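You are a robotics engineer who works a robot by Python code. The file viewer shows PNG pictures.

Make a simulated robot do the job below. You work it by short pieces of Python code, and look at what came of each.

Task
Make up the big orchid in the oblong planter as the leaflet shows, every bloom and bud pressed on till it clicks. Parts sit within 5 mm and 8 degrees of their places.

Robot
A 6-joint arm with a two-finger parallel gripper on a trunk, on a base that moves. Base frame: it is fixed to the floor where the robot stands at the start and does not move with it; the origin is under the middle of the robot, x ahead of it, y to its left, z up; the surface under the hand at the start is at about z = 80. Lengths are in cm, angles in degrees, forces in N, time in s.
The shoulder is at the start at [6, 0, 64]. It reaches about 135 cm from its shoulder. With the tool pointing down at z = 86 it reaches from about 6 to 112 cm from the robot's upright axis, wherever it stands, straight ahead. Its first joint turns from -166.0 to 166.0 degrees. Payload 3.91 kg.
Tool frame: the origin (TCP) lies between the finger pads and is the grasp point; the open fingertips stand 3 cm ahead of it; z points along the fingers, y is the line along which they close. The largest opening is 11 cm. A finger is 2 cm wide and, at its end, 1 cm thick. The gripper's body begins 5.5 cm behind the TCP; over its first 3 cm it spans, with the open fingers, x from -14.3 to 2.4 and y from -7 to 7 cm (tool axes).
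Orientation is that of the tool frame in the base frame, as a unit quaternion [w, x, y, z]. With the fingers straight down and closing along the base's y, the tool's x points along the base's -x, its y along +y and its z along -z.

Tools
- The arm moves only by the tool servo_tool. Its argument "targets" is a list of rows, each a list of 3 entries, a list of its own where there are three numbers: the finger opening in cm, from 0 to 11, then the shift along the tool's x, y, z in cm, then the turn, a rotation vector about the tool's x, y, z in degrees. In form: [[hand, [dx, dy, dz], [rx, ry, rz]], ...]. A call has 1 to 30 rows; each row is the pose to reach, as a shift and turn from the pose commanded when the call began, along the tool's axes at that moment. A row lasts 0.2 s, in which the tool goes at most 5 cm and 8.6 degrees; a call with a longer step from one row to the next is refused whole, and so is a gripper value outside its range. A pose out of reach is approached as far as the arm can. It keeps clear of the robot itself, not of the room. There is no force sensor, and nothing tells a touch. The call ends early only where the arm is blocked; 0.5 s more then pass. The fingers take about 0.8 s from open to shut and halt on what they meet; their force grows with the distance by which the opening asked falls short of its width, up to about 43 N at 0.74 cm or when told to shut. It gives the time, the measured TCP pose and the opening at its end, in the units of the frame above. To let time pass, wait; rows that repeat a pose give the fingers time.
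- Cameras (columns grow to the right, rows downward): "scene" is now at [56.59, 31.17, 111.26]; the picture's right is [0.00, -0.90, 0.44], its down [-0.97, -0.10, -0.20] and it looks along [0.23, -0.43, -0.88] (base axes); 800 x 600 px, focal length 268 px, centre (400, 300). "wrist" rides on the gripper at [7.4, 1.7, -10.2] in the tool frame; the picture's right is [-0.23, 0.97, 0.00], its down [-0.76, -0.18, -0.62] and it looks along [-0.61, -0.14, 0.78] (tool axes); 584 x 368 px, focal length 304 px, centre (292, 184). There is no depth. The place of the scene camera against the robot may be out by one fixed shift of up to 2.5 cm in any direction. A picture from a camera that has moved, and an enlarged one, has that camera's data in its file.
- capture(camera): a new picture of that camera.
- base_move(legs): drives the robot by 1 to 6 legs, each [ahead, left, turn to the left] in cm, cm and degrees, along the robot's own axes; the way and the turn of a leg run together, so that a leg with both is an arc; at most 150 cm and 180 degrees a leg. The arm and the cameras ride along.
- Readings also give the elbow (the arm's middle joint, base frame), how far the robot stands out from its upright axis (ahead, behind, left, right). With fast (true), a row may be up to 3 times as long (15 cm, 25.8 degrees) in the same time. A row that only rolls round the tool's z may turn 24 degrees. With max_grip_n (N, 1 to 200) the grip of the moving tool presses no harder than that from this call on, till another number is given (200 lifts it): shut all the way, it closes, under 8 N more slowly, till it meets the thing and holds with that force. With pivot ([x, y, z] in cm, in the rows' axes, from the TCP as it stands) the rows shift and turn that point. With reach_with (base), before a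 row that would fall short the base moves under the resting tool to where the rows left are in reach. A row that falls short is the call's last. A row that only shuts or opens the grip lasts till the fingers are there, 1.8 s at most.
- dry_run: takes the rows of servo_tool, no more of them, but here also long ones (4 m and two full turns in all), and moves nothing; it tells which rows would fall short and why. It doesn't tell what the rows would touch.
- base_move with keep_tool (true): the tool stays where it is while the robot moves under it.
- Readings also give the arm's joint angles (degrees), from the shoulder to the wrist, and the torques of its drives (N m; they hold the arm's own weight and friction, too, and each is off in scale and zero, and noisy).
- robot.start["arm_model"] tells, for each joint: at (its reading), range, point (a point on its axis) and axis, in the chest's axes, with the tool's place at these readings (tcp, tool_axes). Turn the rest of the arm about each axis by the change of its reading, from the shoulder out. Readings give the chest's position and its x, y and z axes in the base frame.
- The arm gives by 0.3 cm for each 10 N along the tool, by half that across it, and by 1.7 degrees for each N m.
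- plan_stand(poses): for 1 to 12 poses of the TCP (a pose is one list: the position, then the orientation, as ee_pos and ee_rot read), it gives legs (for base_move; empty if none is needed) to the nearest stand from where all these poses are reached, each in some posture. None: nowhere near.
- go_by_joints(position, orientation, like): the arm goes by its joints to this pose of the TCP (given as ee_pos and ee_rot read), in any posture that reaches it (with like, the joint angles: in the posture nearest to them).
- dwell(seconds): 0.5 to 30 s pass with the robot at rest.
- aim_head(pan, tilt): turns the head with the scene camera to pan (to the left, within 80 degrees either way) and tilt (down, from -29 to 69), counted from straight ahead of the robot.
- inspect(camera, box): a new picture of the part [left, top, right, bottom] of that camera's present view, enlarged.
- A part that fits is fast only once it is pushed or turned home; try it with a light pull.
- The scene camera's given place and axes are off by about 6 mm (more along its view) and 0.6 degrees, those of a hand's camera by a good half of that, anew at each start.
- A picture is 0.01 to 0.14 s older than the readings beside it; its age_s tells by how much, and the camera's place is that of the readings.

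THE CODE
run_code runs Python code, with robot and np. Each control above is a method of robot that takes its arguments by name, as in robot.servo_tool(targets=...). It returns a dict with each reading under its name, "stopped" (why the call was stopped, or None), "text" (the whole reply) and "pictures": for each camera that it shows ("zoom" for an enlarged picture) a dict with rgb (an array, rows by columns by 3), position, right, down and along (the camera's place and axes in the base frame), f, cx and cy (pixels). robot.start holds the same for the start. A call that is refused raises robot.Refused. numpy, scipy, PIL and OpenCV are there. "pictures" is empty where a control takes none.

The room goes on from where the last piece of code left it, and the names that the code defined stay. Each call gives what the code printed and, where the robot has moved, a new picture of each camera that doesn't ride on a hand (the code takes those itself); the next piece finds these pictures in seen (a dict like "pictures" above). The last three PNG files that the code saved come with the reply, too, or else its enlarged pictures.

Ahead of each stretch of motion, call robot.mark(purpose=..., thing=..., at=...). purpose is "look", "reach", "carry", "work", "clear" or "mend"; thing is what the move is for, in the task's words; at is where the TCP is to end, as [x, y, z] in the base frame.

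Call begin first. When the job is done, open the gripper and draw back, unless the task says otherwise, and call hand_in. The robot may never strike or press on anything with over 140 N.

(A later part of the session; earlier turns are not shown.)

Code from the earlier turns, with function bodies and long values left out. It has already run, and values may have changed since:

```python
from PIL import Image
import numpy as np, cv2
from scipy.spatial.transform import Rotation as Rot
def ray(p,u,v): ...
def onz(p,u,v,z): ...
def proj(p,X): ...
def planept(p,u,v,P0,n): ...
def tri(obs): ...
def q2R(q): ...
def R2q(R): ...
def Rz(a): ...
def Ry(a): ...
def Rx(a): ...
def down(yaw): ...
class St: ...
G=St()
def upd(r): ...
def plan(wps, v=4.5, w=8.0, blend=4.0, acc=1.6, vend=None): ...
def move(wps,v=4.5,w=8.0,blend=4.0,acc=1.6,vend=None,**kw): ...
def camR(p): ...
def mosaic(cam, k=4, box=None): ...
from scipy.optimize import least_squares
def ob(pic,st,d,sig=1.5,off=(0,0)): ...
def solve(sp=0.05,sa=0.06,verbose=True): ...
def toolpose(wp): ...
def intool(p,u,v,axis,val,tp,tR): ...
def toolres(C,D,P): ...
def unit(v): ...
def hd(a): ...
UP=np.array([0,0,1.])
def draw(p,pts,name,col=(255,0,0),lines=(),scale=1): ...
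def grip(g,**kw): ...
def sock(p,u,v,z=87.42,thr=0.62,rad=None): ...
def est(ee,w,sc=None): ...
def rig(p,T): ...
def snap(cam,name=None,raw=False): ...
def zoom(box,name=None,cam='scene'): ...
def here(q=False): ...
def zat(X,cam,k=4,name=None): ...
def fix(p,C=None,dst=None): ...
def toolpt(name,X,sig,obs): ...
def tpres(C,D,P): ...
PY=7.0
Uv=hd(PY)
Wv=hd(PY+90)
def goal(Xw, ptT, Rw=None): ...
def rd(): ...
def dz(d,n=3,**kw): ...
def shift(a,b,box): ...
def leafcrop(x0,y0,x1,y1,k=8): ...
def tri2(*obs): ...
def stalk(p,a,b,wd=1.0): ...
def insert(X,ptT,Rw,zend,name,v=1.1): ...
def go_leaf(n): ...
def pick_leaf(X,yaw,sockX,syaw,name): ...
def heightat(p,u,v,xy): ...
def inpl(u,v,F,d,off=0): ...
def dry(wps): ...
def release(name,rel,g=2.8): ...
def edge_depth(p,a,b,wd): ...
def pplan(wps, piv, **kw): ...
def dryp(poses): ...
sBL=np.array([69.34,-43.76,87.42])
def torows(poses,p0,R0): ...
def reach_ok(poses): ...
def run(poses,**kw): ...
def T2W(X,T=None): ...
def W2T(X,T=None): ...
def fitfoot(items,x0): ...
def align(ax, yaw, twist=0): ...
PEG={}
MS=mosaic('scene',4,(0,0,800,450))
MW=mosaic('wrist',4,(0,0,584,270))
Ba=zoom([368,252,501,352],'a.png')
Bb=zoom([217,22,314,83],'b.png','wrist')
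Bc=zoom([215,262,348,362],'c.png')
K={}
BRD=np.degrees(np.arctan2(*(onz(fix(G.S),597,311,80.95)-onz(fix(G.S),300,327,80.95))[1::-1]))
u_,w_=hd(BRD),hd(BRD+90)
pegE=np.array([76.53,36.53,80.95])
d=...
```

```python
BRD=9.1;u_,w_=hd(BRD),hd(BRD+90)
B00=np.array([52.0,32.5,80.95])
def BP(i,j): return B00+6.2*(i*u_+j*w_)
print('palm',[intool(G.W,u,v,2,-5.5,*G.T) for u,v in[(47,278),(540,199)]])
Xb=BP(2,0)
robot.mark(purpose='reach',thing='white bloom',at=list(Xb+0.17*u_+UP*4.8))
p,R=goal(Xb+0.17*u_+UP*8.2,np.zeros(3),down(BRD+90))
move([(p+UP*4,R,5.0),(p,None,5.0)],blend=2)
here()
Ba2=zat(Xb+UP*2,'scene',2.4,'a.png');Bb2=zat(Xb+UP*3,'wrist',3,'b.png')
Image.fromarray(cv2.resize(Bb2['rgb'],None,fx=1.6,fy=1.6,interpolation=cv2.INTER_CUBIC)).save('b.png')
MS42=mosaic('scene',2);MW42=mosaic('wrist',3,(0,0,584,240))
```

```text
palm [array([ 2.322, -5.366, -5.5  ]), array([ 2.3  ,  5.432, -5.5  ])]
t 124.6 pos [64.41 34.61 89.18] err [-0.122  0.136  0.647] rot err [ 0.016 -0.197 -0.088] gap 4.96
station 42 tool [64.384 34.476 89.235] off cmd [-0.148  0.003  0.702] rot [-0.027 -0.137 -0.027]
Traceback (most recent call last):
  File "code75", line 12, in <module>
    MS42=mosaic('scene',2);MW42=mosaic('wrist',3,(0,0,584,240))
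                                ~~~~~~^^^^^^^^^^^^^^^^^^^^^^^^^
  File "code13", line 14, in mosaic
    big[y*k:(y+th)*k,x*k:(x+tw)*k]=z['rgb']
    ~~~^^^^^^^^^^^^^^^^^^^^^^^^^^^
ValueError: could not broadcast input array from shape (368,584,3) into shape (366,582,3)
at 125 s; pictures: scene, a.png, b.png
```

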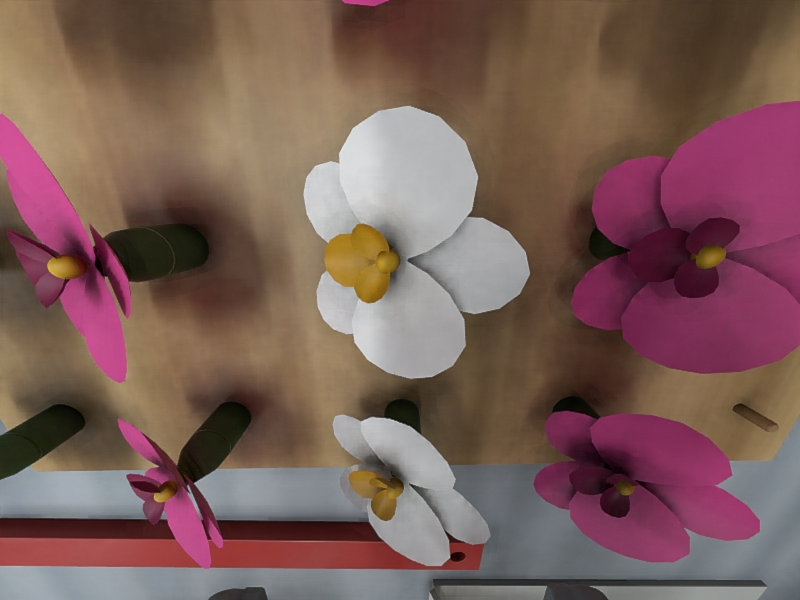

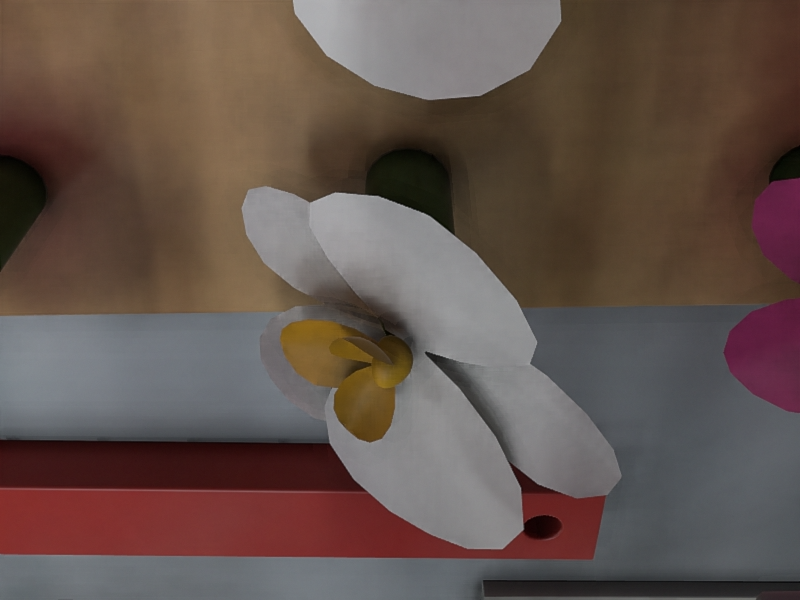

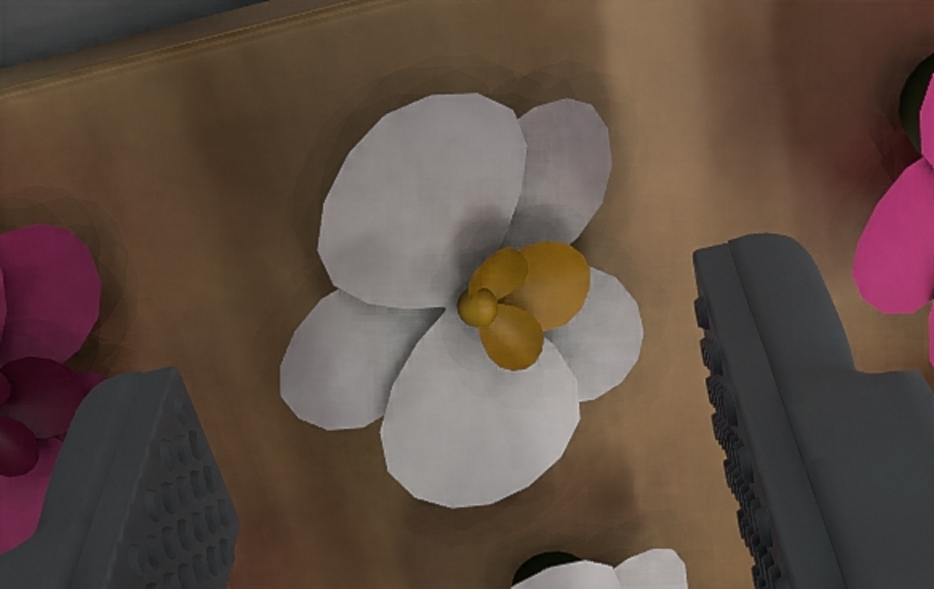

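```python
def petals(m):
    hx,hz,tau=m[:3];Rh=Ry(-tau);o=np.array([hx,0,hz]);E=[]
    for k,(i,sg) in enumerate([(0,1),(1,1),(1,-1),(2,1),(2,-1)]):
        phi,d,a,b,z0,gam,tw=m[3+7*i:10+7*i]
        if i==0: phi=0;tw=0
        Rp=Rh@Rz(sg*phi)@Ry(-gam)@Rx(sg*tw)
        E.append((o+Rh@[0,0,z0]+Rp@[d,0,0],Rp,np.array([a,b,0.06])))
    return E
def ell2d(q,c,R,ax):
    Rc=camR(q);Kc=np.array([[q['f'],0,q['cx']],[0,q['f'],q['cy']],[0,0,1]])
    t=Kc@Rc.T@(c-q['position']);M=Kc@Rc.T@R*ax
    Cd=M@M.T-np.outer(t,t);Cd=Cd/-Cd[2,2]
    m=-Cd[:2,2];S=Cd[:2,:2]+np.outer(m,m)
    return m,np.linalg.inv(S)
def sdist(q,E,pos,R,uv):
    out=[]
    for c,Rp,ax in E:
        m,Si=ell2d(q,pos+R@c,R@Rp,ax);d=uv-m;g=d@Si;r=np.sqrt(np.abs((g*d).sum(1)))+1e-9
        out.append((r-1)*r/np.linalg.norm(g,axis=1))
    return np.min(out,0)
def cmask(p,col):
    im=cv2.GaussianBlur(p['rgb'],(0,0),0.8).astype(np.float32);r,g,b=im[...,0],im[...,1],im[...,2]
    mx=im.max(2);mn=im.min(2)
    yel=(r>70)&(b<0.33*r)&(g>0.5*r)
    if col=='w': pet=(mx>G.wthr)&((mx-mn)<0.16*mx)&(r>b-4)
    else: pet=(r>60)&(g<0.5*r)&(b>g+8)
    return pet,yel
G.wthr=88
def outline(p,col,X,step=4,rad=3.3):
    pet,yel=cmask(p,col);q=fix(p);uv=proj(q,X)
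    m=cv2.morphologyEx((pet|yel).astype(np.uint8),cv2.MORPH_OPEN,np.ones((3,3),np.uint8))
    m=cv2.morphologyEx(m,cv2.MORPH_CLOSE,np.ones((5,5),np.uint8))
    cs,_=cv2.findContours(m,cv2.RETR_EXTERNAL,cv2.CHAIN_APPROX_NONE)
    cs=[c for c in cs if len(c)>100]
    c=max(cs,key=lambda c:cv2.pointPolygonTest(c,(float(uv[0]),float(uv[1])),True))[::step,0]
    yd=cv2.dilate(yel.astype(np.uint8),np.ones((9,9),np.uint8));h,w=m.shape
    ok=(yd[c[:,1],c[:,0]]==0)&(c[:,0]>1)&(c[:,1]>1)&(c[:,0]<w-2)&(c[:,1]<h-2)
    return c[ok]+0.5
def showfit(p,E,pos,R,uv=None,name=None):
    im=p['rgb'].copy();q=fix(p)
    for c,Rp,ax in E:
        m,Si=ell2d(q,pos+R@c,R@Rp,ax);L=np.linalg.cholesky(np.linalg.inv(Si));t=np.linspace(0,2*np.pi,60)
        P=m+np.stack([np.cos(t),np.sin(t)],1)@L.T
        cv2.polylines(im,[((P-.5)*16).astype(np.int32)],True,(0,255,255),1,cv2.LINE_AA,4)
    if uv is not None:
        for u,v in uv.astype(int): im[v,u]=(255,0,0)
    if name: Image.fromarray(im).save(name)
    return im
views=[(Ba,0),(Bb,0),(Ba2,0),(Bb2,0),(Bc,1),(MS42,2)]
cen=[BP(2,0),BP(0,0),BP(2,1)]
dat=[(p,k,outline(p,'w',cen[k]+UP*3)) for p,k in views];print([len(d[2]) for d in dat])
m0=np.array([0,2.8,25, 0,1.3,1.1,.85,-.05,0,0, 80,1.25,1.3,1.15,.05,5,0, 145,1.25,1.1,.75,-.05,0,0],float)
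sg=np.array([.3,.4,10, 1,.5,.5,.5,.1,10,1, 20,.5,.5,.5,.1,10,10, 20,.5,.5,.5,.1,10,10],float)
def f(x):
    m=x[:24];E=petals(m);r=[(m-m0)/sg]
    for k in range(3): r.append(x[24+3*k:27+3*k]/[.06,.06,3])
    for p,k,uv in dat:
        d=x[24+3*k:27+3*k];r.append(sdist(fix(p),E,cen[k]+[d[0],d[1],0],Rz(BRD+d[2]),uv)/3)
    return np.concatenate(r)
so=least_squares(f,np.r_[m0,np.zeros(9)],loss='cauchy');BM=so.x[:24];print(BM,so.x[24:],np.median(np.abs(so.fun))*3)
EB=petals(BM)
ims=[showfit(p,EB,cen[k]+np.r_[so.x[24+3*k:26+3*k],0],Rz(BRD+so.x[26+3*k]),uv) for p,k,uv in dat]
Image.fromarray(ims[2]).save('a.png');Image.fromarray(ims[3]).save('b.png');Image.fromarray(ims[4]).save('c.png')
def rim(E,n=200):
    t=np.linspace(0,2*np.pi,n);return [c+(np.stack([np.cos(t)*ax[0],np.sin(t)*ax[1],0*t],1))@Rp.T for c,Rp,ax in E]
for P in rim(EB): print(P[P[:,0].argmax()],P[P[:,0].argmin()],P[np.abs(P[:,1]).argmax()],P[:,2].min(),P[:,2].max())
```

```text
[265, 235, 325, 184, 205, 472]
[ -0.024   2.685  25.13    0.      1.549   0.972   0.808  -0.069  10.132  -0.     76.941   1.405   1.076   1.316   0.15    5.822  -2.614 139.511
   1.479   0.955   0.821  -0.094   5.882  -2.01 ] [ 0.014  0.157  0.048 -0.268  1.158  1.866 -0.009  0.165  0.022] 1.6085018851069726
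[2.063 0.    4.078] [0.475 0.013 2.955] [1.263 0.808 3.512] 2.9552489018105987 4.078039042418103
[1.283 1.218 3.704] [-1.008  1.488  2.461] [-0.014  2.447  3.109] 2.4529137658723914 3.7136816530745085
[ 1.283 -1.218  3.704] [-1.008 -1.488  2.461] [-0.014 -2.447  3.109] 2.4529137658723914 3.7136816530745085
[-0.221  0.784  2.584] [-1.902  1.113  1.939] [-1.216  1.831  2.288] 1.9278149905657402 2.596303407002294
[-0.221 -0.784  2.584] [-1.902 -1.113  1.939] [-1.216 -1.831  2.288] 1.9278149905657402 2.596303407002294
at 125 s; pictures: a.png, b.png, c.png
```

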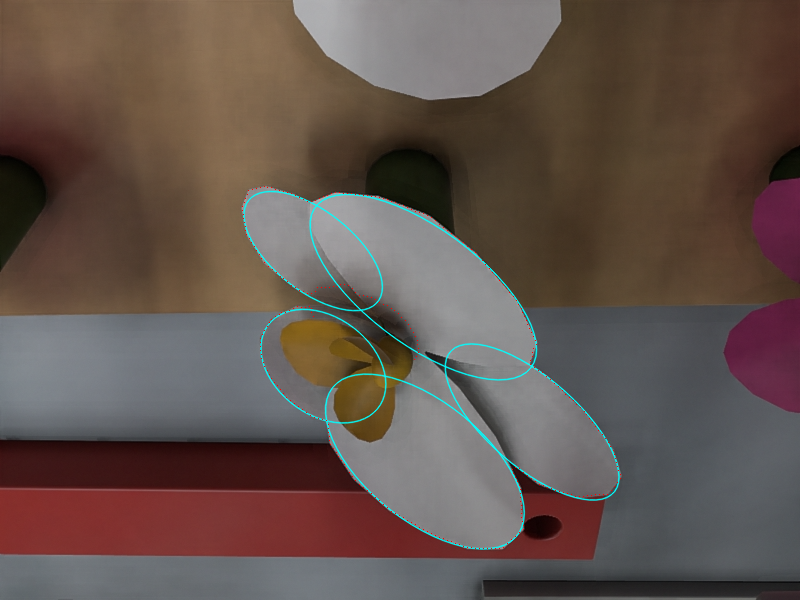

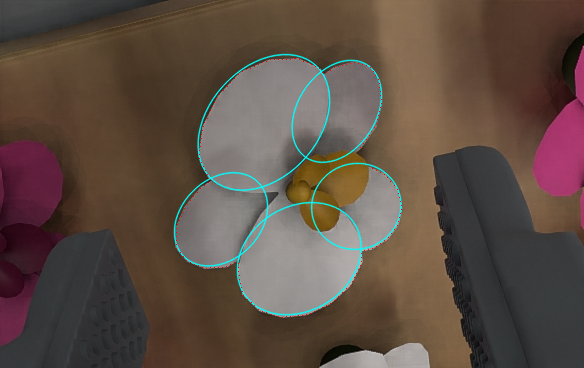

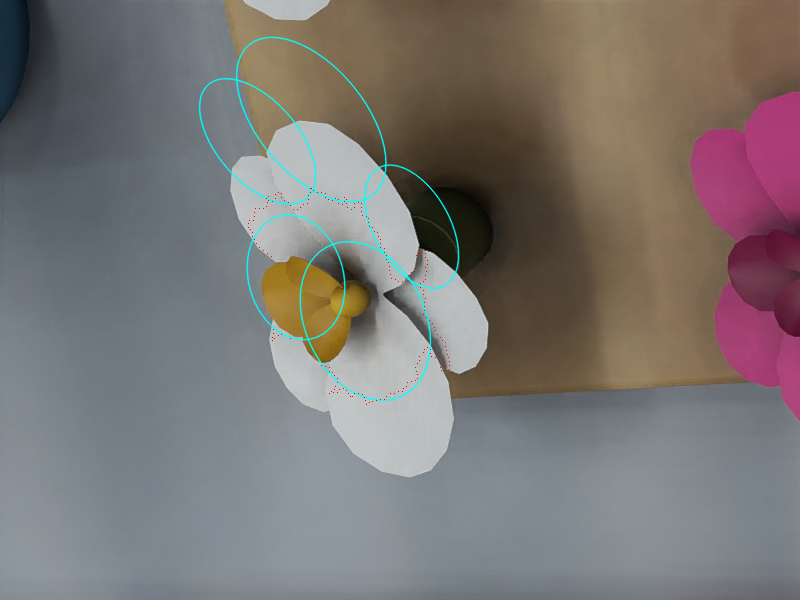

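```python
print([intool(Bb2,u/1.6,v/1.6,0,1.0,*G.T) for u,v in[(695,252),(760,234),(810,250),(855,372),(920,372),(934,420),(760,589)]])
print([intool(MS42,u,v,0,-1.0,*G.T) for u,v in[(1092,1172),(1215,1195)]])
def fitbloom(pics,col,pos,R,free=(0,1,5),prior=(.15,.15,.1,2,2,4),E=None):
    E=E or EB
    dat=[(fix(p),outline(p,col,pos+R@[0,0,3])) for p in pics];fr=list(free)
    def pose(x):
        d=np.zeros(6);d[fr]=x;c=np.array([0,0,3.]);Rn=R@Rot.from_rotvec(d[3:],degrees=True).as_matrix()
        return pos+R@(d[:3]+c)-Rn@c,Rn,d
    def f(x):
        P,Rn,d=pose(x);return np.concatenate([d/np.array(prior)]+[sdist(q,E,P,Rn,uv)/4 for q,uv in dat])
    x=np.zeros(len(fr))
    for fs in(6,1): x=least_squares(f,x,loss='cauchy',f_scale=fs).x
    P,Rn,d=pose(x);res=np.abs(f(x)[6:])*4
    print('fit',d,'n',[len(u) for q,u in dat],'median px',np.median(res).round(1),'inl',(res<5).mean().round(2))
    return P,Rn,[u for q,u in dat]
P,Rb,_=fitbloom([Ba2,Bb2],'w',BP(2,0),Rz(BRD),free=range(6),prior=(.3,.3,.3,3,3,4));print(P-BP(2,0))
print(proj(fix(Ba2),P+0.6*w_),onz(fix(Ba2),406,149,80.95)-0.6*w_-BP(2,0))
```

```text
[array([1.   , 2.566, 2.939]), array([1.   , 3.18 , 3.013]), array([1.   , 3.539, 2.475]), array([1.   , 3.474, 0.269]), array([1.   , 3.922, 0.077]), array([ 1.   ,  3.856, -0.607]), array([ 1.   ,  2.346, -2.166])]
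[array([-1.   , -2.49 ,  3.011]), array([-1.   , -3.462,  2.854])]
fit [ 0.023  0.2    0.011 -0.139 -0.291  0.291] n [325, 184] median px 0.9 inl 0.94
[0.007 0.197 0.011]
[401.61  143.529] [0.089 0.096 0.   ]
at 125 s; pictures: none, as the robot has not moved
```

```python
TILT=10.
RGB=down(90)@Rx(TILT)            # tool orientation in the bloom's frame
CG=np.array([0.08,0,3.01]);GZ=1.7
Pb=BP(2,0)+[0.02,0.15,0];Rb=Rz(BRD+0.2)
Rw=Rb@RGB
p,R=goal(Pb+Rb@CG,np.array([0,0,GZ]),Rw)
move([(p-Rw[:,2]*2.6,R,4.7),(p,None,4.7)],v=1.6,w=6,blend=0.6)
here();print('bloom centre in tool',W2T(Pb+Rb@CG))
Ia=zat(Pb+UP*2,'scene',2.2,'a.png')
r=grip(0,max_grip_n=15);here()
Ib=zat(Pb+UP*2,'scene',2.2,'b.png');Ic=zat(Pb+UP*3,'wrist',2.5,'c.png')
```

```text
t 125.9 pos [64.02 34.67 85.5 ] err [-0.18   0.096  0.568] rot err [-0.032  0.1   -0.137] gap 4.65
station 43 tool [64.12  34.575 85.586] off cmd [-0.08   0.001  0.654] rot [-0.017  0.127 -0.133]
bloom centre in tool [-0.012  0.05   1.641]
t 126.8 pos [64.02 34.71 85.5 ] err [-0.18   0.136  0.568] rot err [ 0.029  0.348 -0.128] gap 4.2
station 44 tool [64.098 34.664 85.59 ] off cmd [-0.102  0.09   0.658] rot [-0.089  0.269 -0.102]
at 127 s; pictures: scene, a.png, b.png, c.png
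```

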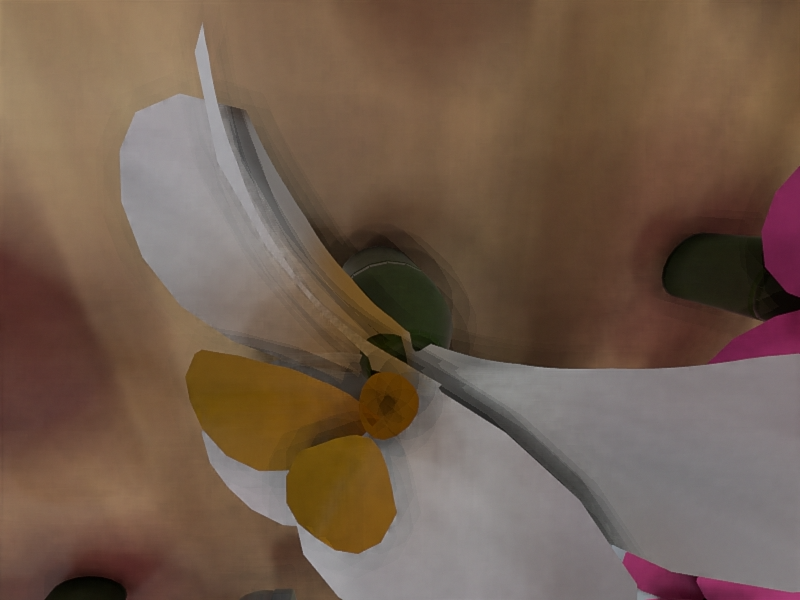

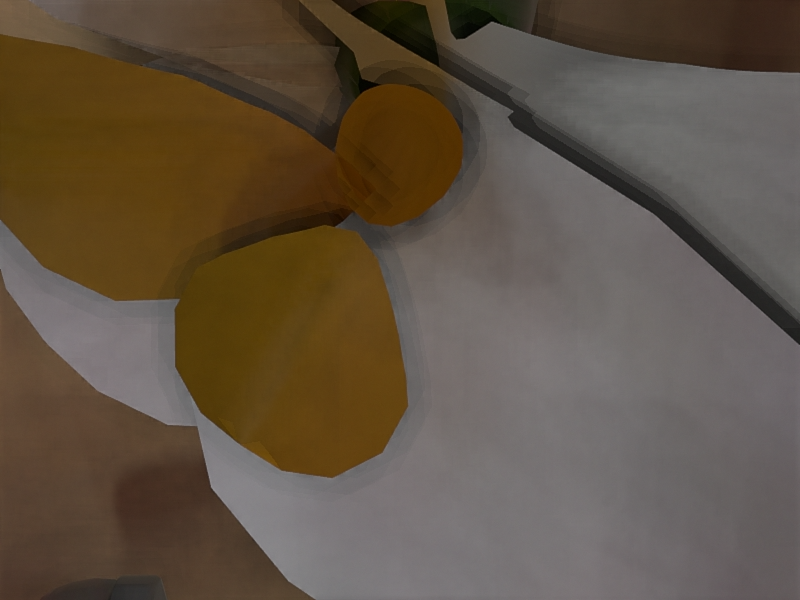

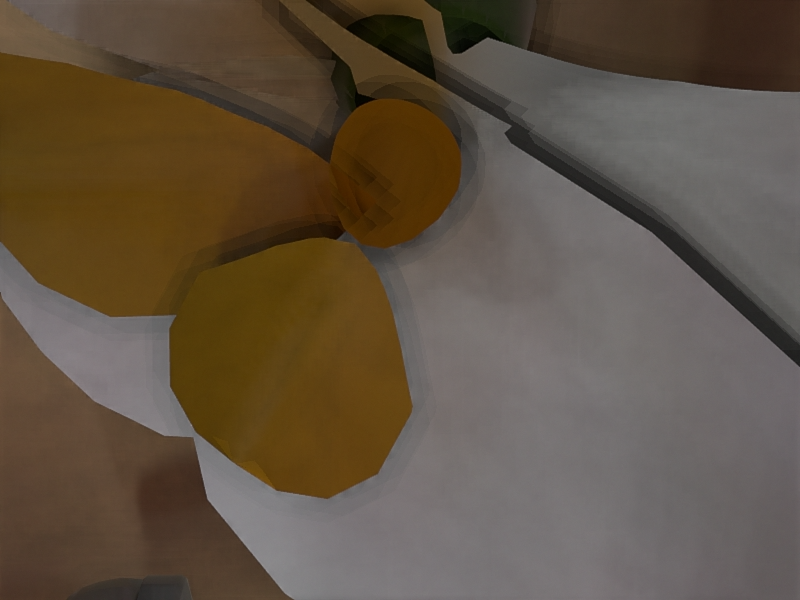

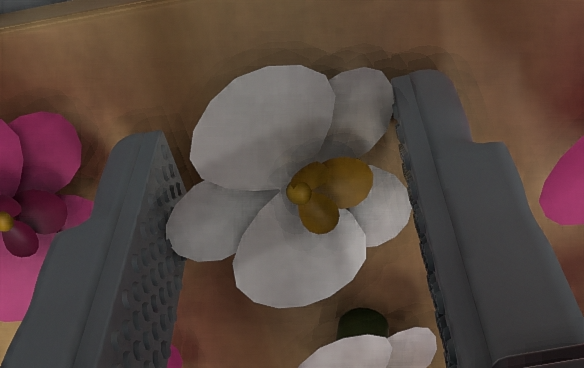

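```python
robot.mark(purpose='carry',thing='white bloom',at=[71.3,-38.5,106.3])
PbT,RbT=W2T(Pb),G.tR.T@Rb
move([(G.p+UP*2,None,None),(G.p+UP*8,None,None)],v=3);here()
Ia=zat(T2W(PbT+[0,0,-1.5]),'scene',2.2,'a.png');Ic=zat(T2W([0,0,1.7]),'wrist',2.5,'b.png')
P,Rn,uv=fitbloom([Ia,Ic],'w',T2W(PbT),G.tR@RbT,free=range(6),prior=(.3,.3,.3,5,5,5))
print(W2T(P),PbT)
showfit(Ia,EB,P,Rn,uv[0],'a.png');showfit(Ic,EB,P,Rn,uv[1],'b.png');
```

```text
t 128.1 pos [64.11 34.46 93.41] err [-0.09  -0.114  0.478] rot err [ 0.029  0.348 -0.128] gap 4.2
station 45 tool [64.137 34.482 93.387] off cmd [-0.063 -0.091  0.455] rot [-0.151  0.288 -0.116]
fit [ 0.641  1.129 -1.37  20.789 -2.069  7.597] n [63, 399] median px 12.8 inl 0.26
[-2.119  0.152  5.87 ] [0.079 0.62  4.601]
at 128 s; pictures: scene, a.png, b.png
```

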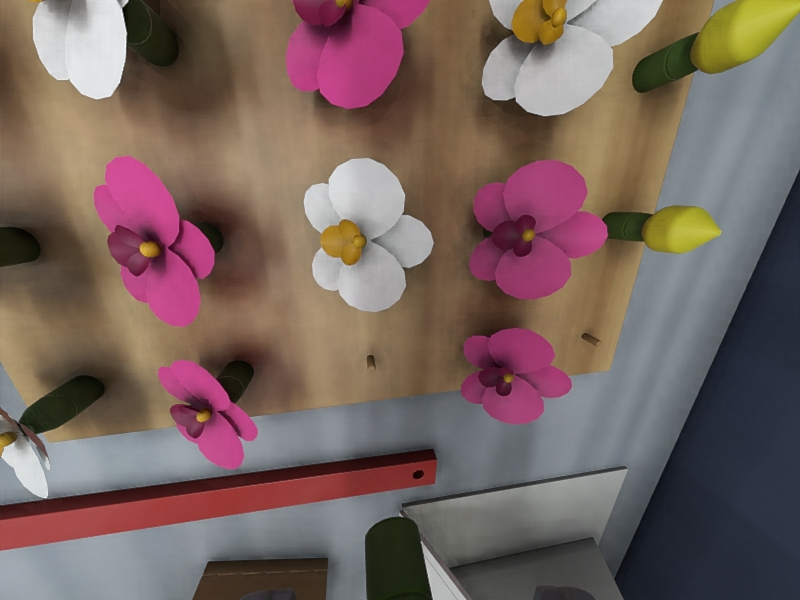

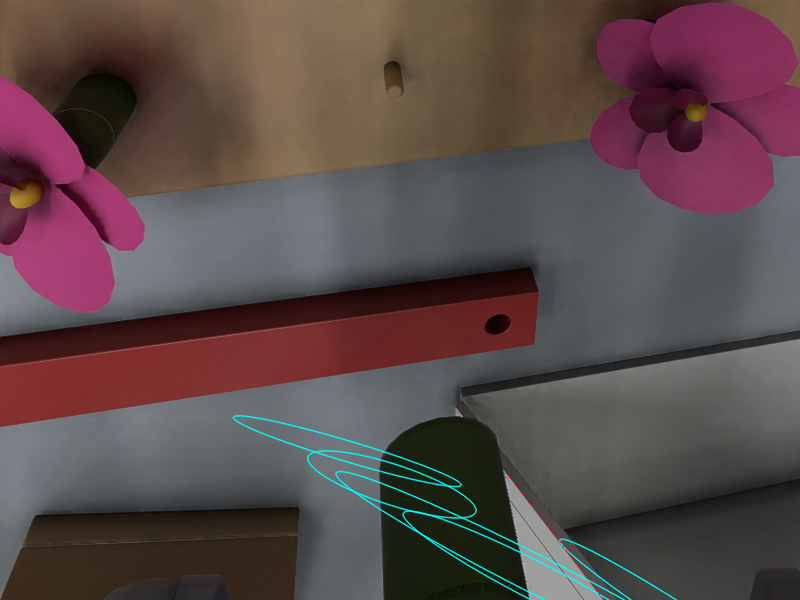

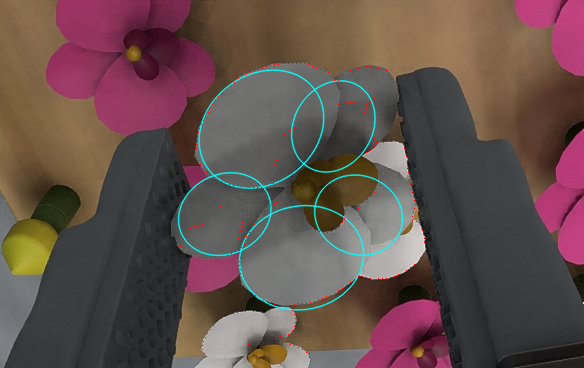

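```python
from scipy.ndimage import map_coordinates
def prep(p):
    if 'g' not in p: p['g']=cv2.GaussianBlur(np.sqrt(p['rgb'].astype(np.float32))*16,(0,0),1.1)
    return p['g']
def findedge(p,uv,n,rng,thr=2.0):
    g=prep(p);ts=np.arange(-rng-1,rng+1.01,0.5);P=uv[:,None]+ts[None,:,None]*n[:,None]-.5
    V=np.stack([map_coordinates(g[...,c],[P[...,1],P[...,0]],order=1,mode='nearest') for c in range(3)],-1)
    D=np.linalg.norm(V[:,2:]-V[:,:-2],axis=2)/np.sqrt(3);t=ts[1:-1]
    pk=np.zeros_like(D,bool);pk[:,1:-1]=(D[:,1:-1]>=D[:,:-2])&(D[:,1:-1]>D[:,2:])
    Sc=np.minimum(D,10)*pk*np.exp(-0.5*(t/(0.8*rng))**2)
    k=Sc.argmax(1);i=np.arange(len(uv));h,w=g.shape[:2]
    ok=(D[i,k]>thr)&pk[i,k]&(uv[:,0]>2)&(uv[:,0]<w-2)&(uv[:,1]>2)&(uv[:,1]<h-2)
    return uv+t[k][:,None]*n,ok
def circ(c,R,r,t): return c+r*(np.cos(t)[:,None]*R[:,0]+np.sin(t)[:,None]*R[:,1])
def cyl_pts(q,P,R,r,z0,z1,n=14):
    # silhouette sides of a cylinder along R[:,2]; points and tangents
    c=R.T@(q['position']-P);a=np.arctan2(c[1],c[0]);b=np.arccos(min(1,r/np.hypot(c[0],c[1])))
    zs=np.linspace(z0,z1,n)[:,None]
    X=np.vstack([circ(P,R,r,np.array([a+s*b]))+zs*R[:,2] for s in(1,-1)]);return X,np.tile(R[:,2],(len(X),1))
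def arc_pts(q,P,R,r,z,a0,a1,n=20):
    c=R.T@(q['position']-P);t=np.arctan2(c[1],c[0])+np.radians(np.linspace(a0,a1,n))
    return circ(P+z*R[:,2],R,r,t),circ(np.zeros(3),R,1,t+np.pi/2)
TT=np.linspace(0,2*np.pi,40,endpoint=False)
def petal_pts(P,R,E):
    X=np.vstack([c+np.stack([np.cos(TT)*ax[0],np.sin(TT)*ax[1],0*TT],1)@Rp.T for c,Rp,ax in E])
    T=np.vstack([np.stack([-np.sin(TT)*ax[0],np.cos(TT)*ax[1],0*TT],1)@Rp.T for c,Rp,ax in E])
    return P+X@R.T,T@R.T
RT=0.6
def bloom_model(q,P,R,rt=None):
    rt=rt or RT
    parts=[petal_pts(P,R,EB),cyl_pts(q,P,R,rt,0.08,1.3),arc_pts(q,P,R,rt,0,-75,75)]
    return np.vstack([a for a,b in parts]),np.vstack([b for a,b in parts])
def bloom_vis(q,P,R,X):
    uv=proj(q,X);n=len(TT)*5;v=np.ones(len(X),bool)
    try:
        for k in range(5): v[k*40:(k+1)*40]=sdist(q,[e for j,e in enumerate(EB) if j!=k],P,R,uv[k*40:(k+1)*40])>2
        v[n:]=sdist(q,EB,P,R,uv[n:])>6
    except Exception: pass
    Xb=(X[:n]-P)@R;v[:n]&=np.hypot(Xb[:,0],Xb[:,1])>1.6
    return v&((X-q['position'])@q['along']>1.5)
def edgefit(pics,model,vis,P0,R0,prior,ctr=(0,0,3.),rngs=(22,12,6,4),show=None,quiet=False,sig=2.0):
    qs=[fix(p) for p in pics];c=np.array(ctr,float);prior=np.array(prior,float)
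    def pose(d):
        Rn=R0@Rot.from_rotvec(d[3:6],degrees=True).as_matrix();return P0+R0@(d[:3]+c)-Rn@c,Rn
    d=np.zeros(len(prior))
    for rng in rngs:
        P,R=pose(d);M=[]
        for p,q in zip(pics,qs):
            X,T=model(q,P,R,*d[6:]);uv=proj(q,X);t=proj(q,X+0.01*T)-uv;n=np.stack([t[:,1],-t[:,0]],1);n/=np.linalg.norm(n,axis=1)[:,None]+1e-12
            v=vis(q,P,R,X);tg,ok=findedge(p,uv,n,rng);M.append((q,v&ok,n,tg,v))
        def f(d):
            P,R=pose(d)
            return np.concatenate([d/prior]+[(((proj(q,model(q,P,R,*d[6:])[0])-tg)*n).sum(1))[m]/sig for q,m,n,tg,v in M])
        d=least_squares(f,d,loss='cauchy',f_scale=max(1,rng/5),x_scale=prior).x
    P,R=pose(d);res=np.abs(f(d)[len(d):])*sig
    if not quiet: print('fit',d,'n',[(int(m.sum()),int(v.sum())) for q,m,n,tg,v in M],'med px',np.median(res).round(1))
    if show:
        for p,nm,(q,m,n,tg,v) in zip(pics,show,M):
            if not nm: continue
            im=np.clip(255*(p['rgb']/255.)**0.75,0,255).astype(np.uint8);uv=proj(q,model(q,P,R,*d[6:])[0])
            for (a,b),mm in zip(uv[v],m[v]): cv2.circle(im,(int((a-.5)*16),int((b-.5)*16)),24,(0,255,255) if mm else(255,0,0),-1,cv2.LINE_AA,4)
            Image.fromarray(im).save(nm)
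    return P,R,d
P,Rn,d=edgefit([Ia,Ic],lambda q,P,R,dr:bloom_model(q,P,R,RT+dr),bloom_vis,T2W(PbT),G.tR@RbT,(.2,.2,.2,3,3,3,.05),show=['a.png','b.png'])
print(W2T(P),PbT,Rot.from_matrix(RGB@G.tR.T@Rn).as_rotvec(degrees=True))
Pw=onz(fix(Ia),392,69,80.95);print('board peg',Pw,Pb)
```

```text
fit [-0.003  0.132  0.148  0.119 -1.246 -0.697 -0.179] n [(24, 128), (89, 91)] med px 0.6
[-0.059  0.534  4.464] [0.079 0.62  4.601] [ 0.123 -1.657 -0.63 ]
board peg [64.569 34.51  80.95 ] [64.264 34.611 80.95 ]
at 128 s; pictures: a.png, b.png
```

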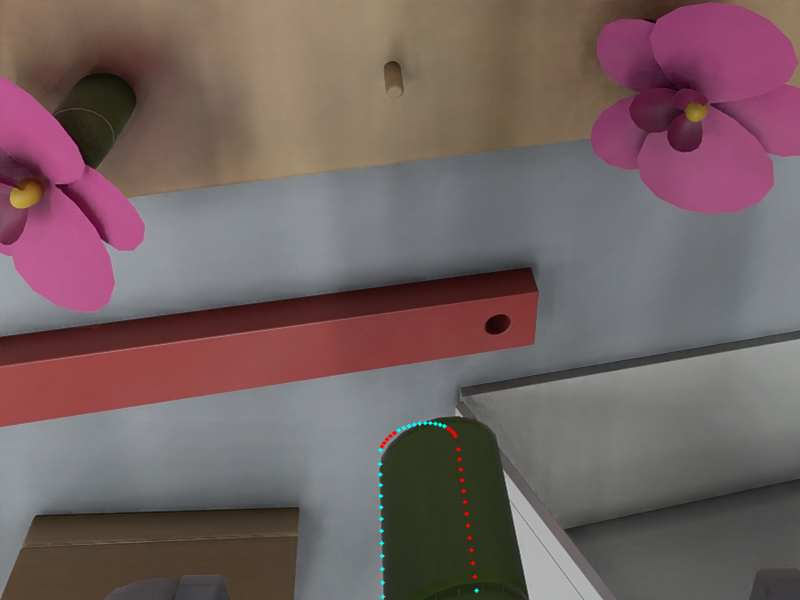

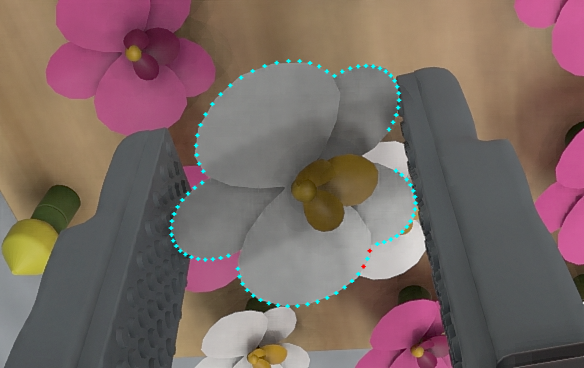

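```python
def bm2(q,P,R,dr,dx,dzz):
    P2=P+R@[0.28+dx,0,dzz]
    parts=[petal_pts(P,R,EB),cyl_pts(q,P2,R,RT+dr,0.08,1.3),arc_pts(q,P2,R,RT+dr,0,-75,75)]
    return np.vstack([a for a,b in parts]),np.vstack([b for a,b in parts])
P,Rn,d=edgefit([Ba2,Bb2],bm2,bloom_vis,Pb,Rb,(.2,.2,.2,.5,.5,3,.05,.1,.1),show=['c.png',None]);print(P-Pb)
P,Rn,d=edgefit([Ia,Ic],bm2,bloom_vis,T2W(PbT),G.tR@RbT,(.2,.2,.2,3,3,3,.05,.1,.1),show=['a.png','b.png'])
print(W2T(P),PbT,Rot.from_matrix(RGB@G.tR.T@Rn).as_rotvec(degrees=True))
```

```text
fit [-0.021  0.053  0.019 -0.227 -0.07  -0.014  0.038 -0.182  0.155] n [(117, 122), (90, 90)] med px 0.5
[-0.023  0.038  0.019]
fit [-0.004  0.138  0.139 -0.019 -0.48  -0.441  0.04  -0.027  0.128] n [(43, 129), (89, 91)] med px 0.4
[-0.059  0.576  4.467] [0.079 0.62  4.601] [-0.017 -0.891 -0.375]
at 128 s; pictures: c.png, a.png, b.png
```

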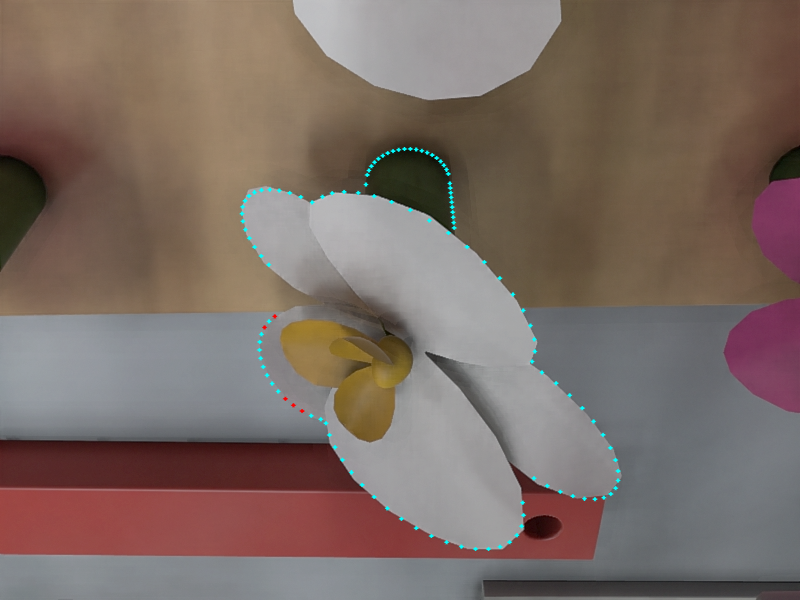

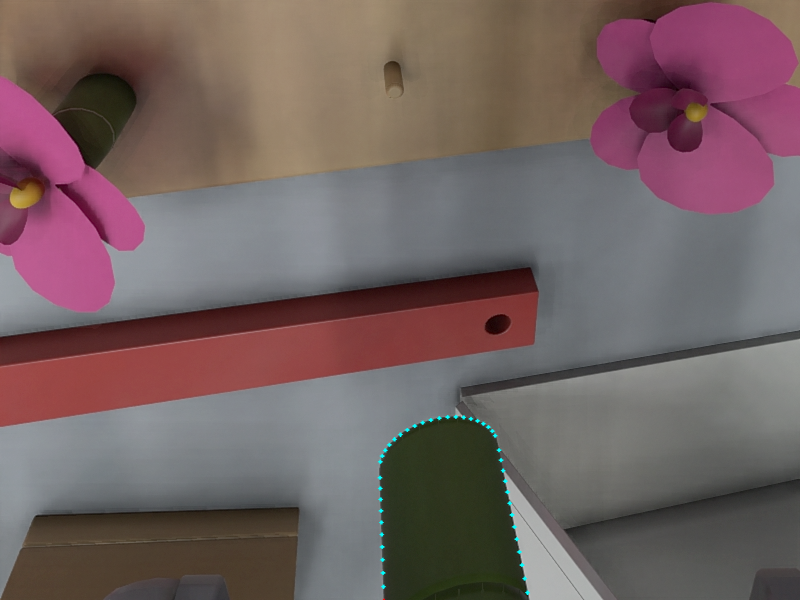

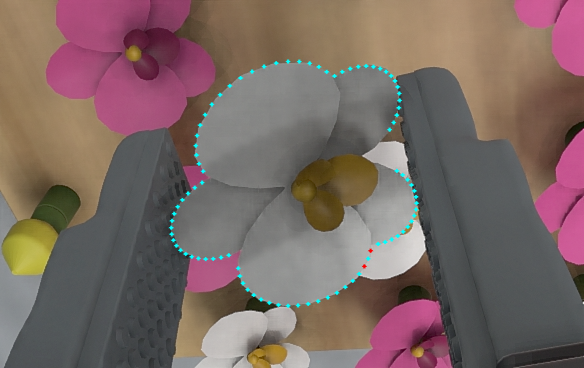

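```python
BM[0]-=0.16;BM[1]-=0.14;EB=petals(BM);RT=0.64
CG=CG-[0.16,0,0.14];B00=B00+0.2*u_+0.1*w_+UP*0.1
def bloom_model(q,P,R,dx=0.):
    parts=[petal_pts(P+dx*R[:,0],R,EB),cyl_pts(q,P,R,RT,0.08,1.3),arc_pts(q,P,R,RT,0,-75,75)]
    return np.vstack([a for a,b in parts]),np.vstack([b for a,b in parts])
P0=P+Rn@[0.25,0,0.13]
Ia=zat(P0+UP*0.7,'scene',4,'a.png')
P1,R1,d=edgefit([Ia],bloom_model,bloom_vis,P0,Rn,(.2,.2,.2,5,5,.1),ctr=(0,0,0));print(W2T(P1),Rot.from_matrix(RGB@G.tR.T@R1).as_rotvec(degrees=True))
P1,R1,d=edgefit([Ia,Ic],bloom_model,bloom_vis,P0,Rn,(.2,.2,.2,4,4,4,.07),show=['a.png',None]);print(W2T(P1),Rot.from_matrix(RGB@G.tR.T@R1).as_rotvec(degrees=True))
G.bp,G.bR=W2T(P1),G.tR.T@R1
Rw=Rz(PY)@G.bR.T
pre=PEG['wb1']+UP*3.2-Rw@G.bp-np.array([0,0,0.35])
ps=plan([(G.p+[0,-2,8],None,None),(np.r_[63,10,111],None,None),(np.r_[pre[:2]+[-1,5],113.5],Rw,None),(np.r_[pre[:2],113],None,None),(pre,None,None)],blend=3.5)
print(pre);reach_ok(ps)
```

```text
fit [-0.     0.032  0.013  0.028  0.146  0.   ] n [(43, 131)] med px 0.1
[-0.089  0.306  4.365] [ 0.011 -0.745 -0.374]
fit [ 0.007  0.006  0.001  0.153  0.119  0.064 -0.093] n [(43, 129), (86, 88)] med px 0.5
[-0.071  0.307  4.377] [ 0.136 -0.772 -0.309]
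[ 71.19  -38.601 110.016]
22 every row is in reach
at 128 s; pictures: scene, a.png
```

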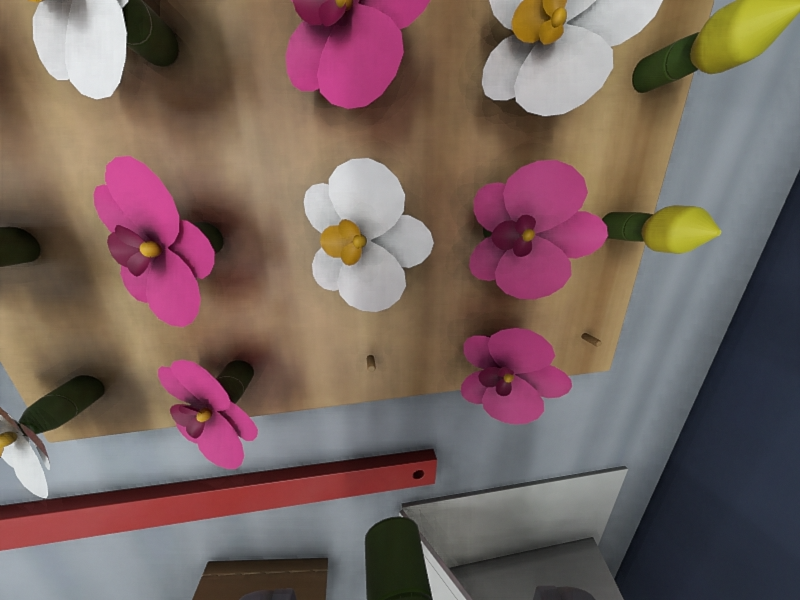

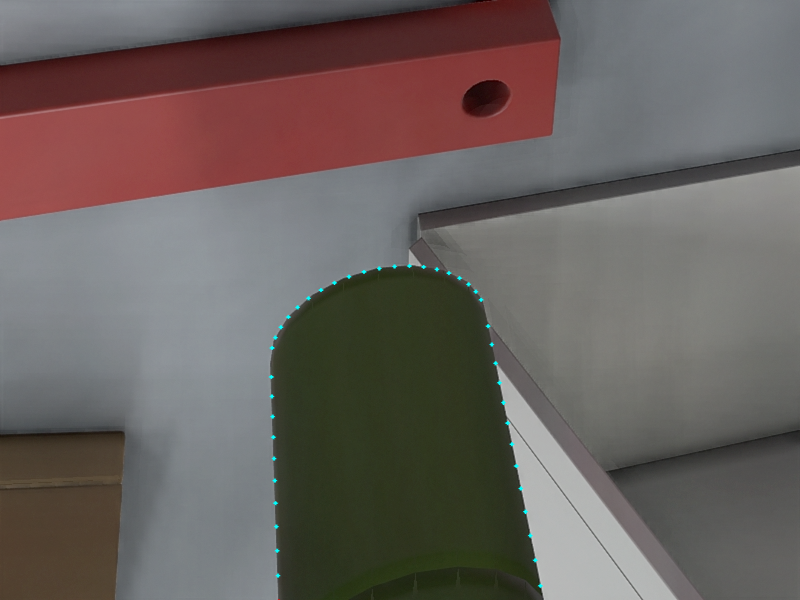

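```python
run(ps);here()
Pa=zat(PEG['wb1']+UP*0.5,'scene',3,'a.png');Pb_=zat(PEG['wb1'],'wrist',4,'b.png');Image.fromarray(G.W['rgb']).save('c.png')
print(proj(fix(Pa),PEG['wb1']),proj(fix(Pb_),PEG['wb1']))
```

```text
t 133.9 pos [ 71.1  -38.64 110.37] err [-0.09  -0.039  0.354] rot err [ 0.198 -0.177  0.094] gap 4.2
station 46 tool [ 71.049 -38.606 110.394] off cmd [-0.141 -0.006  0.378] rot [ 0.152 -0.156  0.11 ]
[395.456 265.212] [291.846 182.289]
at 134 s; pictures: scene, a.png, b.png, c.png
```

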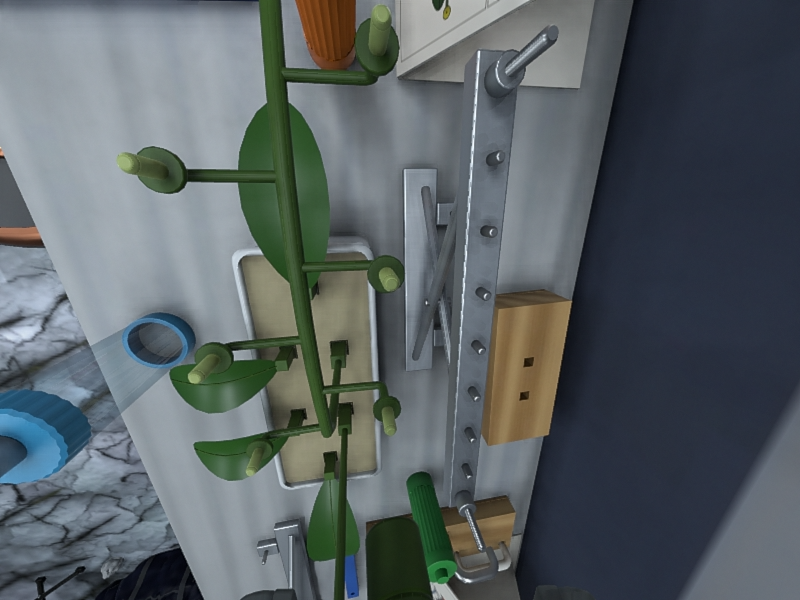

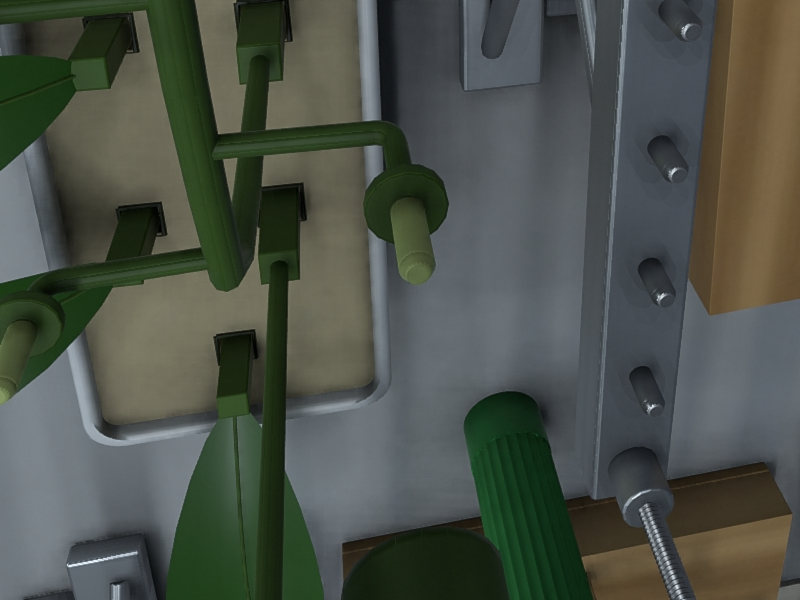

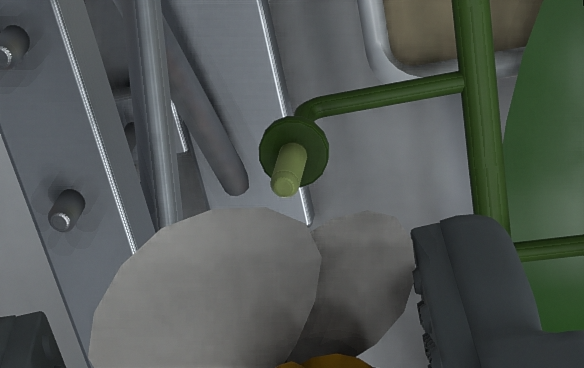

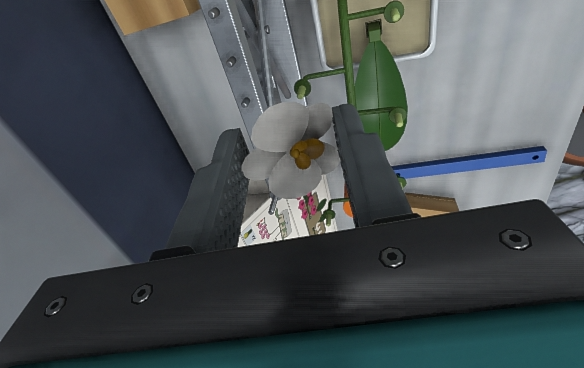

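```python
print(tri2((Pa,417.5,270),(Pb_,284,187)),tri2((Pa,406,207),(Pb_,294,151)))
PR,PL,PC=0.19,1.1,0.5
def peg_model(q,P,R,dr=0,dl=0,dc=0):
    parts=[cyl_pts(q,P,R,PR+dr,-PL+0.05,-0.2,8),arc_pts(q,P,R,PC+dc,-PL+dl,100,140,5),arc_pts(q,P,R,PC+dc,-PL+dl,220,260,5),arc_pts(q,P,R,PC+dc,-PL+dl-0.12,-80,80,12),arc_pts(q,P,R,PR+dr,-PL+dl,-60,60,7),arc_pts(q,P,R,0.12,0,130,230,7)]
    return np.vstack([a for a,b in parts]),np.vstack([b for a,b in parts])
allvis=lambda q,P,R,X:np.ones(len(X),bool)
X0=tri2((Pa,417.5,270),(Pb_,284,187))[0]
Pa=zat(X0-UP*.5,'scene',6);Pb_=zat(X0-UP*.5,'wrist',6)
Pp,Rp,d=edgefit([Pa,Pb_],peg_model,allvis,X0,np.eye(3),(.15,.15,.15,2,2,.01,.03,.1,.05),ctr=(0,0,0),rngs=(10,6,4),show=['a.png','b.png'],sig=1.5);print(Pp,W2T(Pp))
def inhand(show=None):
    P,R=T2W(G.bp),G.tR@G.bR
    a=zat(P+UP*0.6,'scene',4);b=zat(P+UP*3,'wrist',3)
    P,R,d=edgefit([a,b],bloom_model,bloom_vis,P,R,(.2,.2,.2,4,4,4,.1),show=show)
    G.bp,G.bR=W2T(P),G.tR.T@R;print('tube in tool',G.bp,'world tilt/yaw',Rot.from_matrix(Rz(-PY)@R).as_rotvec(degrees=True))
inhand(['c.png',None])
```

```text
(array([ 71.752, -38.459, 102.9  ]), [0.07, 0.07]) (array([ 71.752, -38.537, 101.782]), [0.08, 0.08])
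fit [ 0.006 -0.027  0.04  -1.393  0.412 -0.    -0.044 -0.071 -0.004] n [(25, 52), (38, 52)] med px 1.0
[ 71.758 -38.486 102.941] [-0.028  0.508  7.471]
fit [-0.005  0.007 -0.011 -0.056 -0.018  0.009 -0.082] n [(42, 128), (81, 88)] med px 0.6
tube in tool [-0.074  0.313  4.387] world tilt/yaw [ 0.076 -0.191  0.119]
at 134 s; pictures: a.png, b.png, c.png
```

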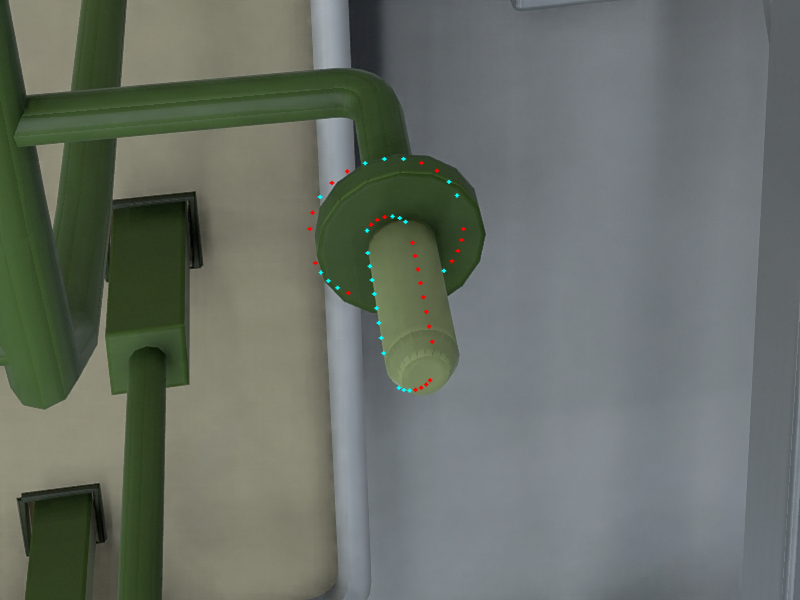

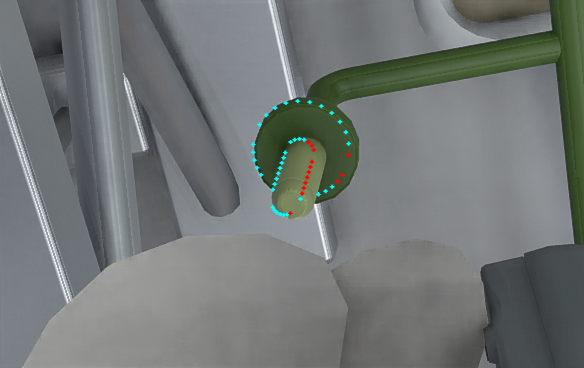

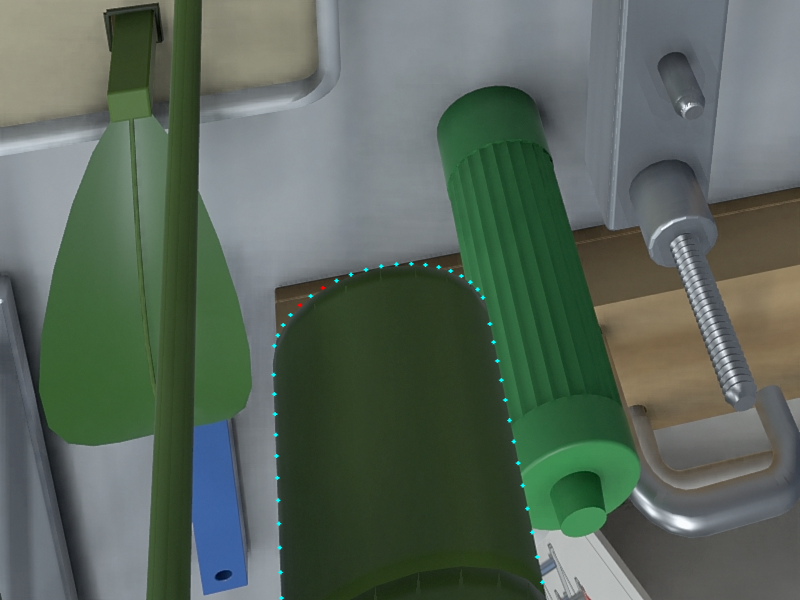

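```python
Fz=zoom([225,500,358,600],'a.png');Fz2=zoom([480,500,613,600],'b.png')
for sg in(1,-1): print(proj(fix(Fz if sg>0 else Fz2),T2W([-0.937,sg*(2.1+0.41),3.07])))
```

```text
[254.506 541.897]
[403.284 519.999]
at 134 s; pictures: a.png, b.png
```

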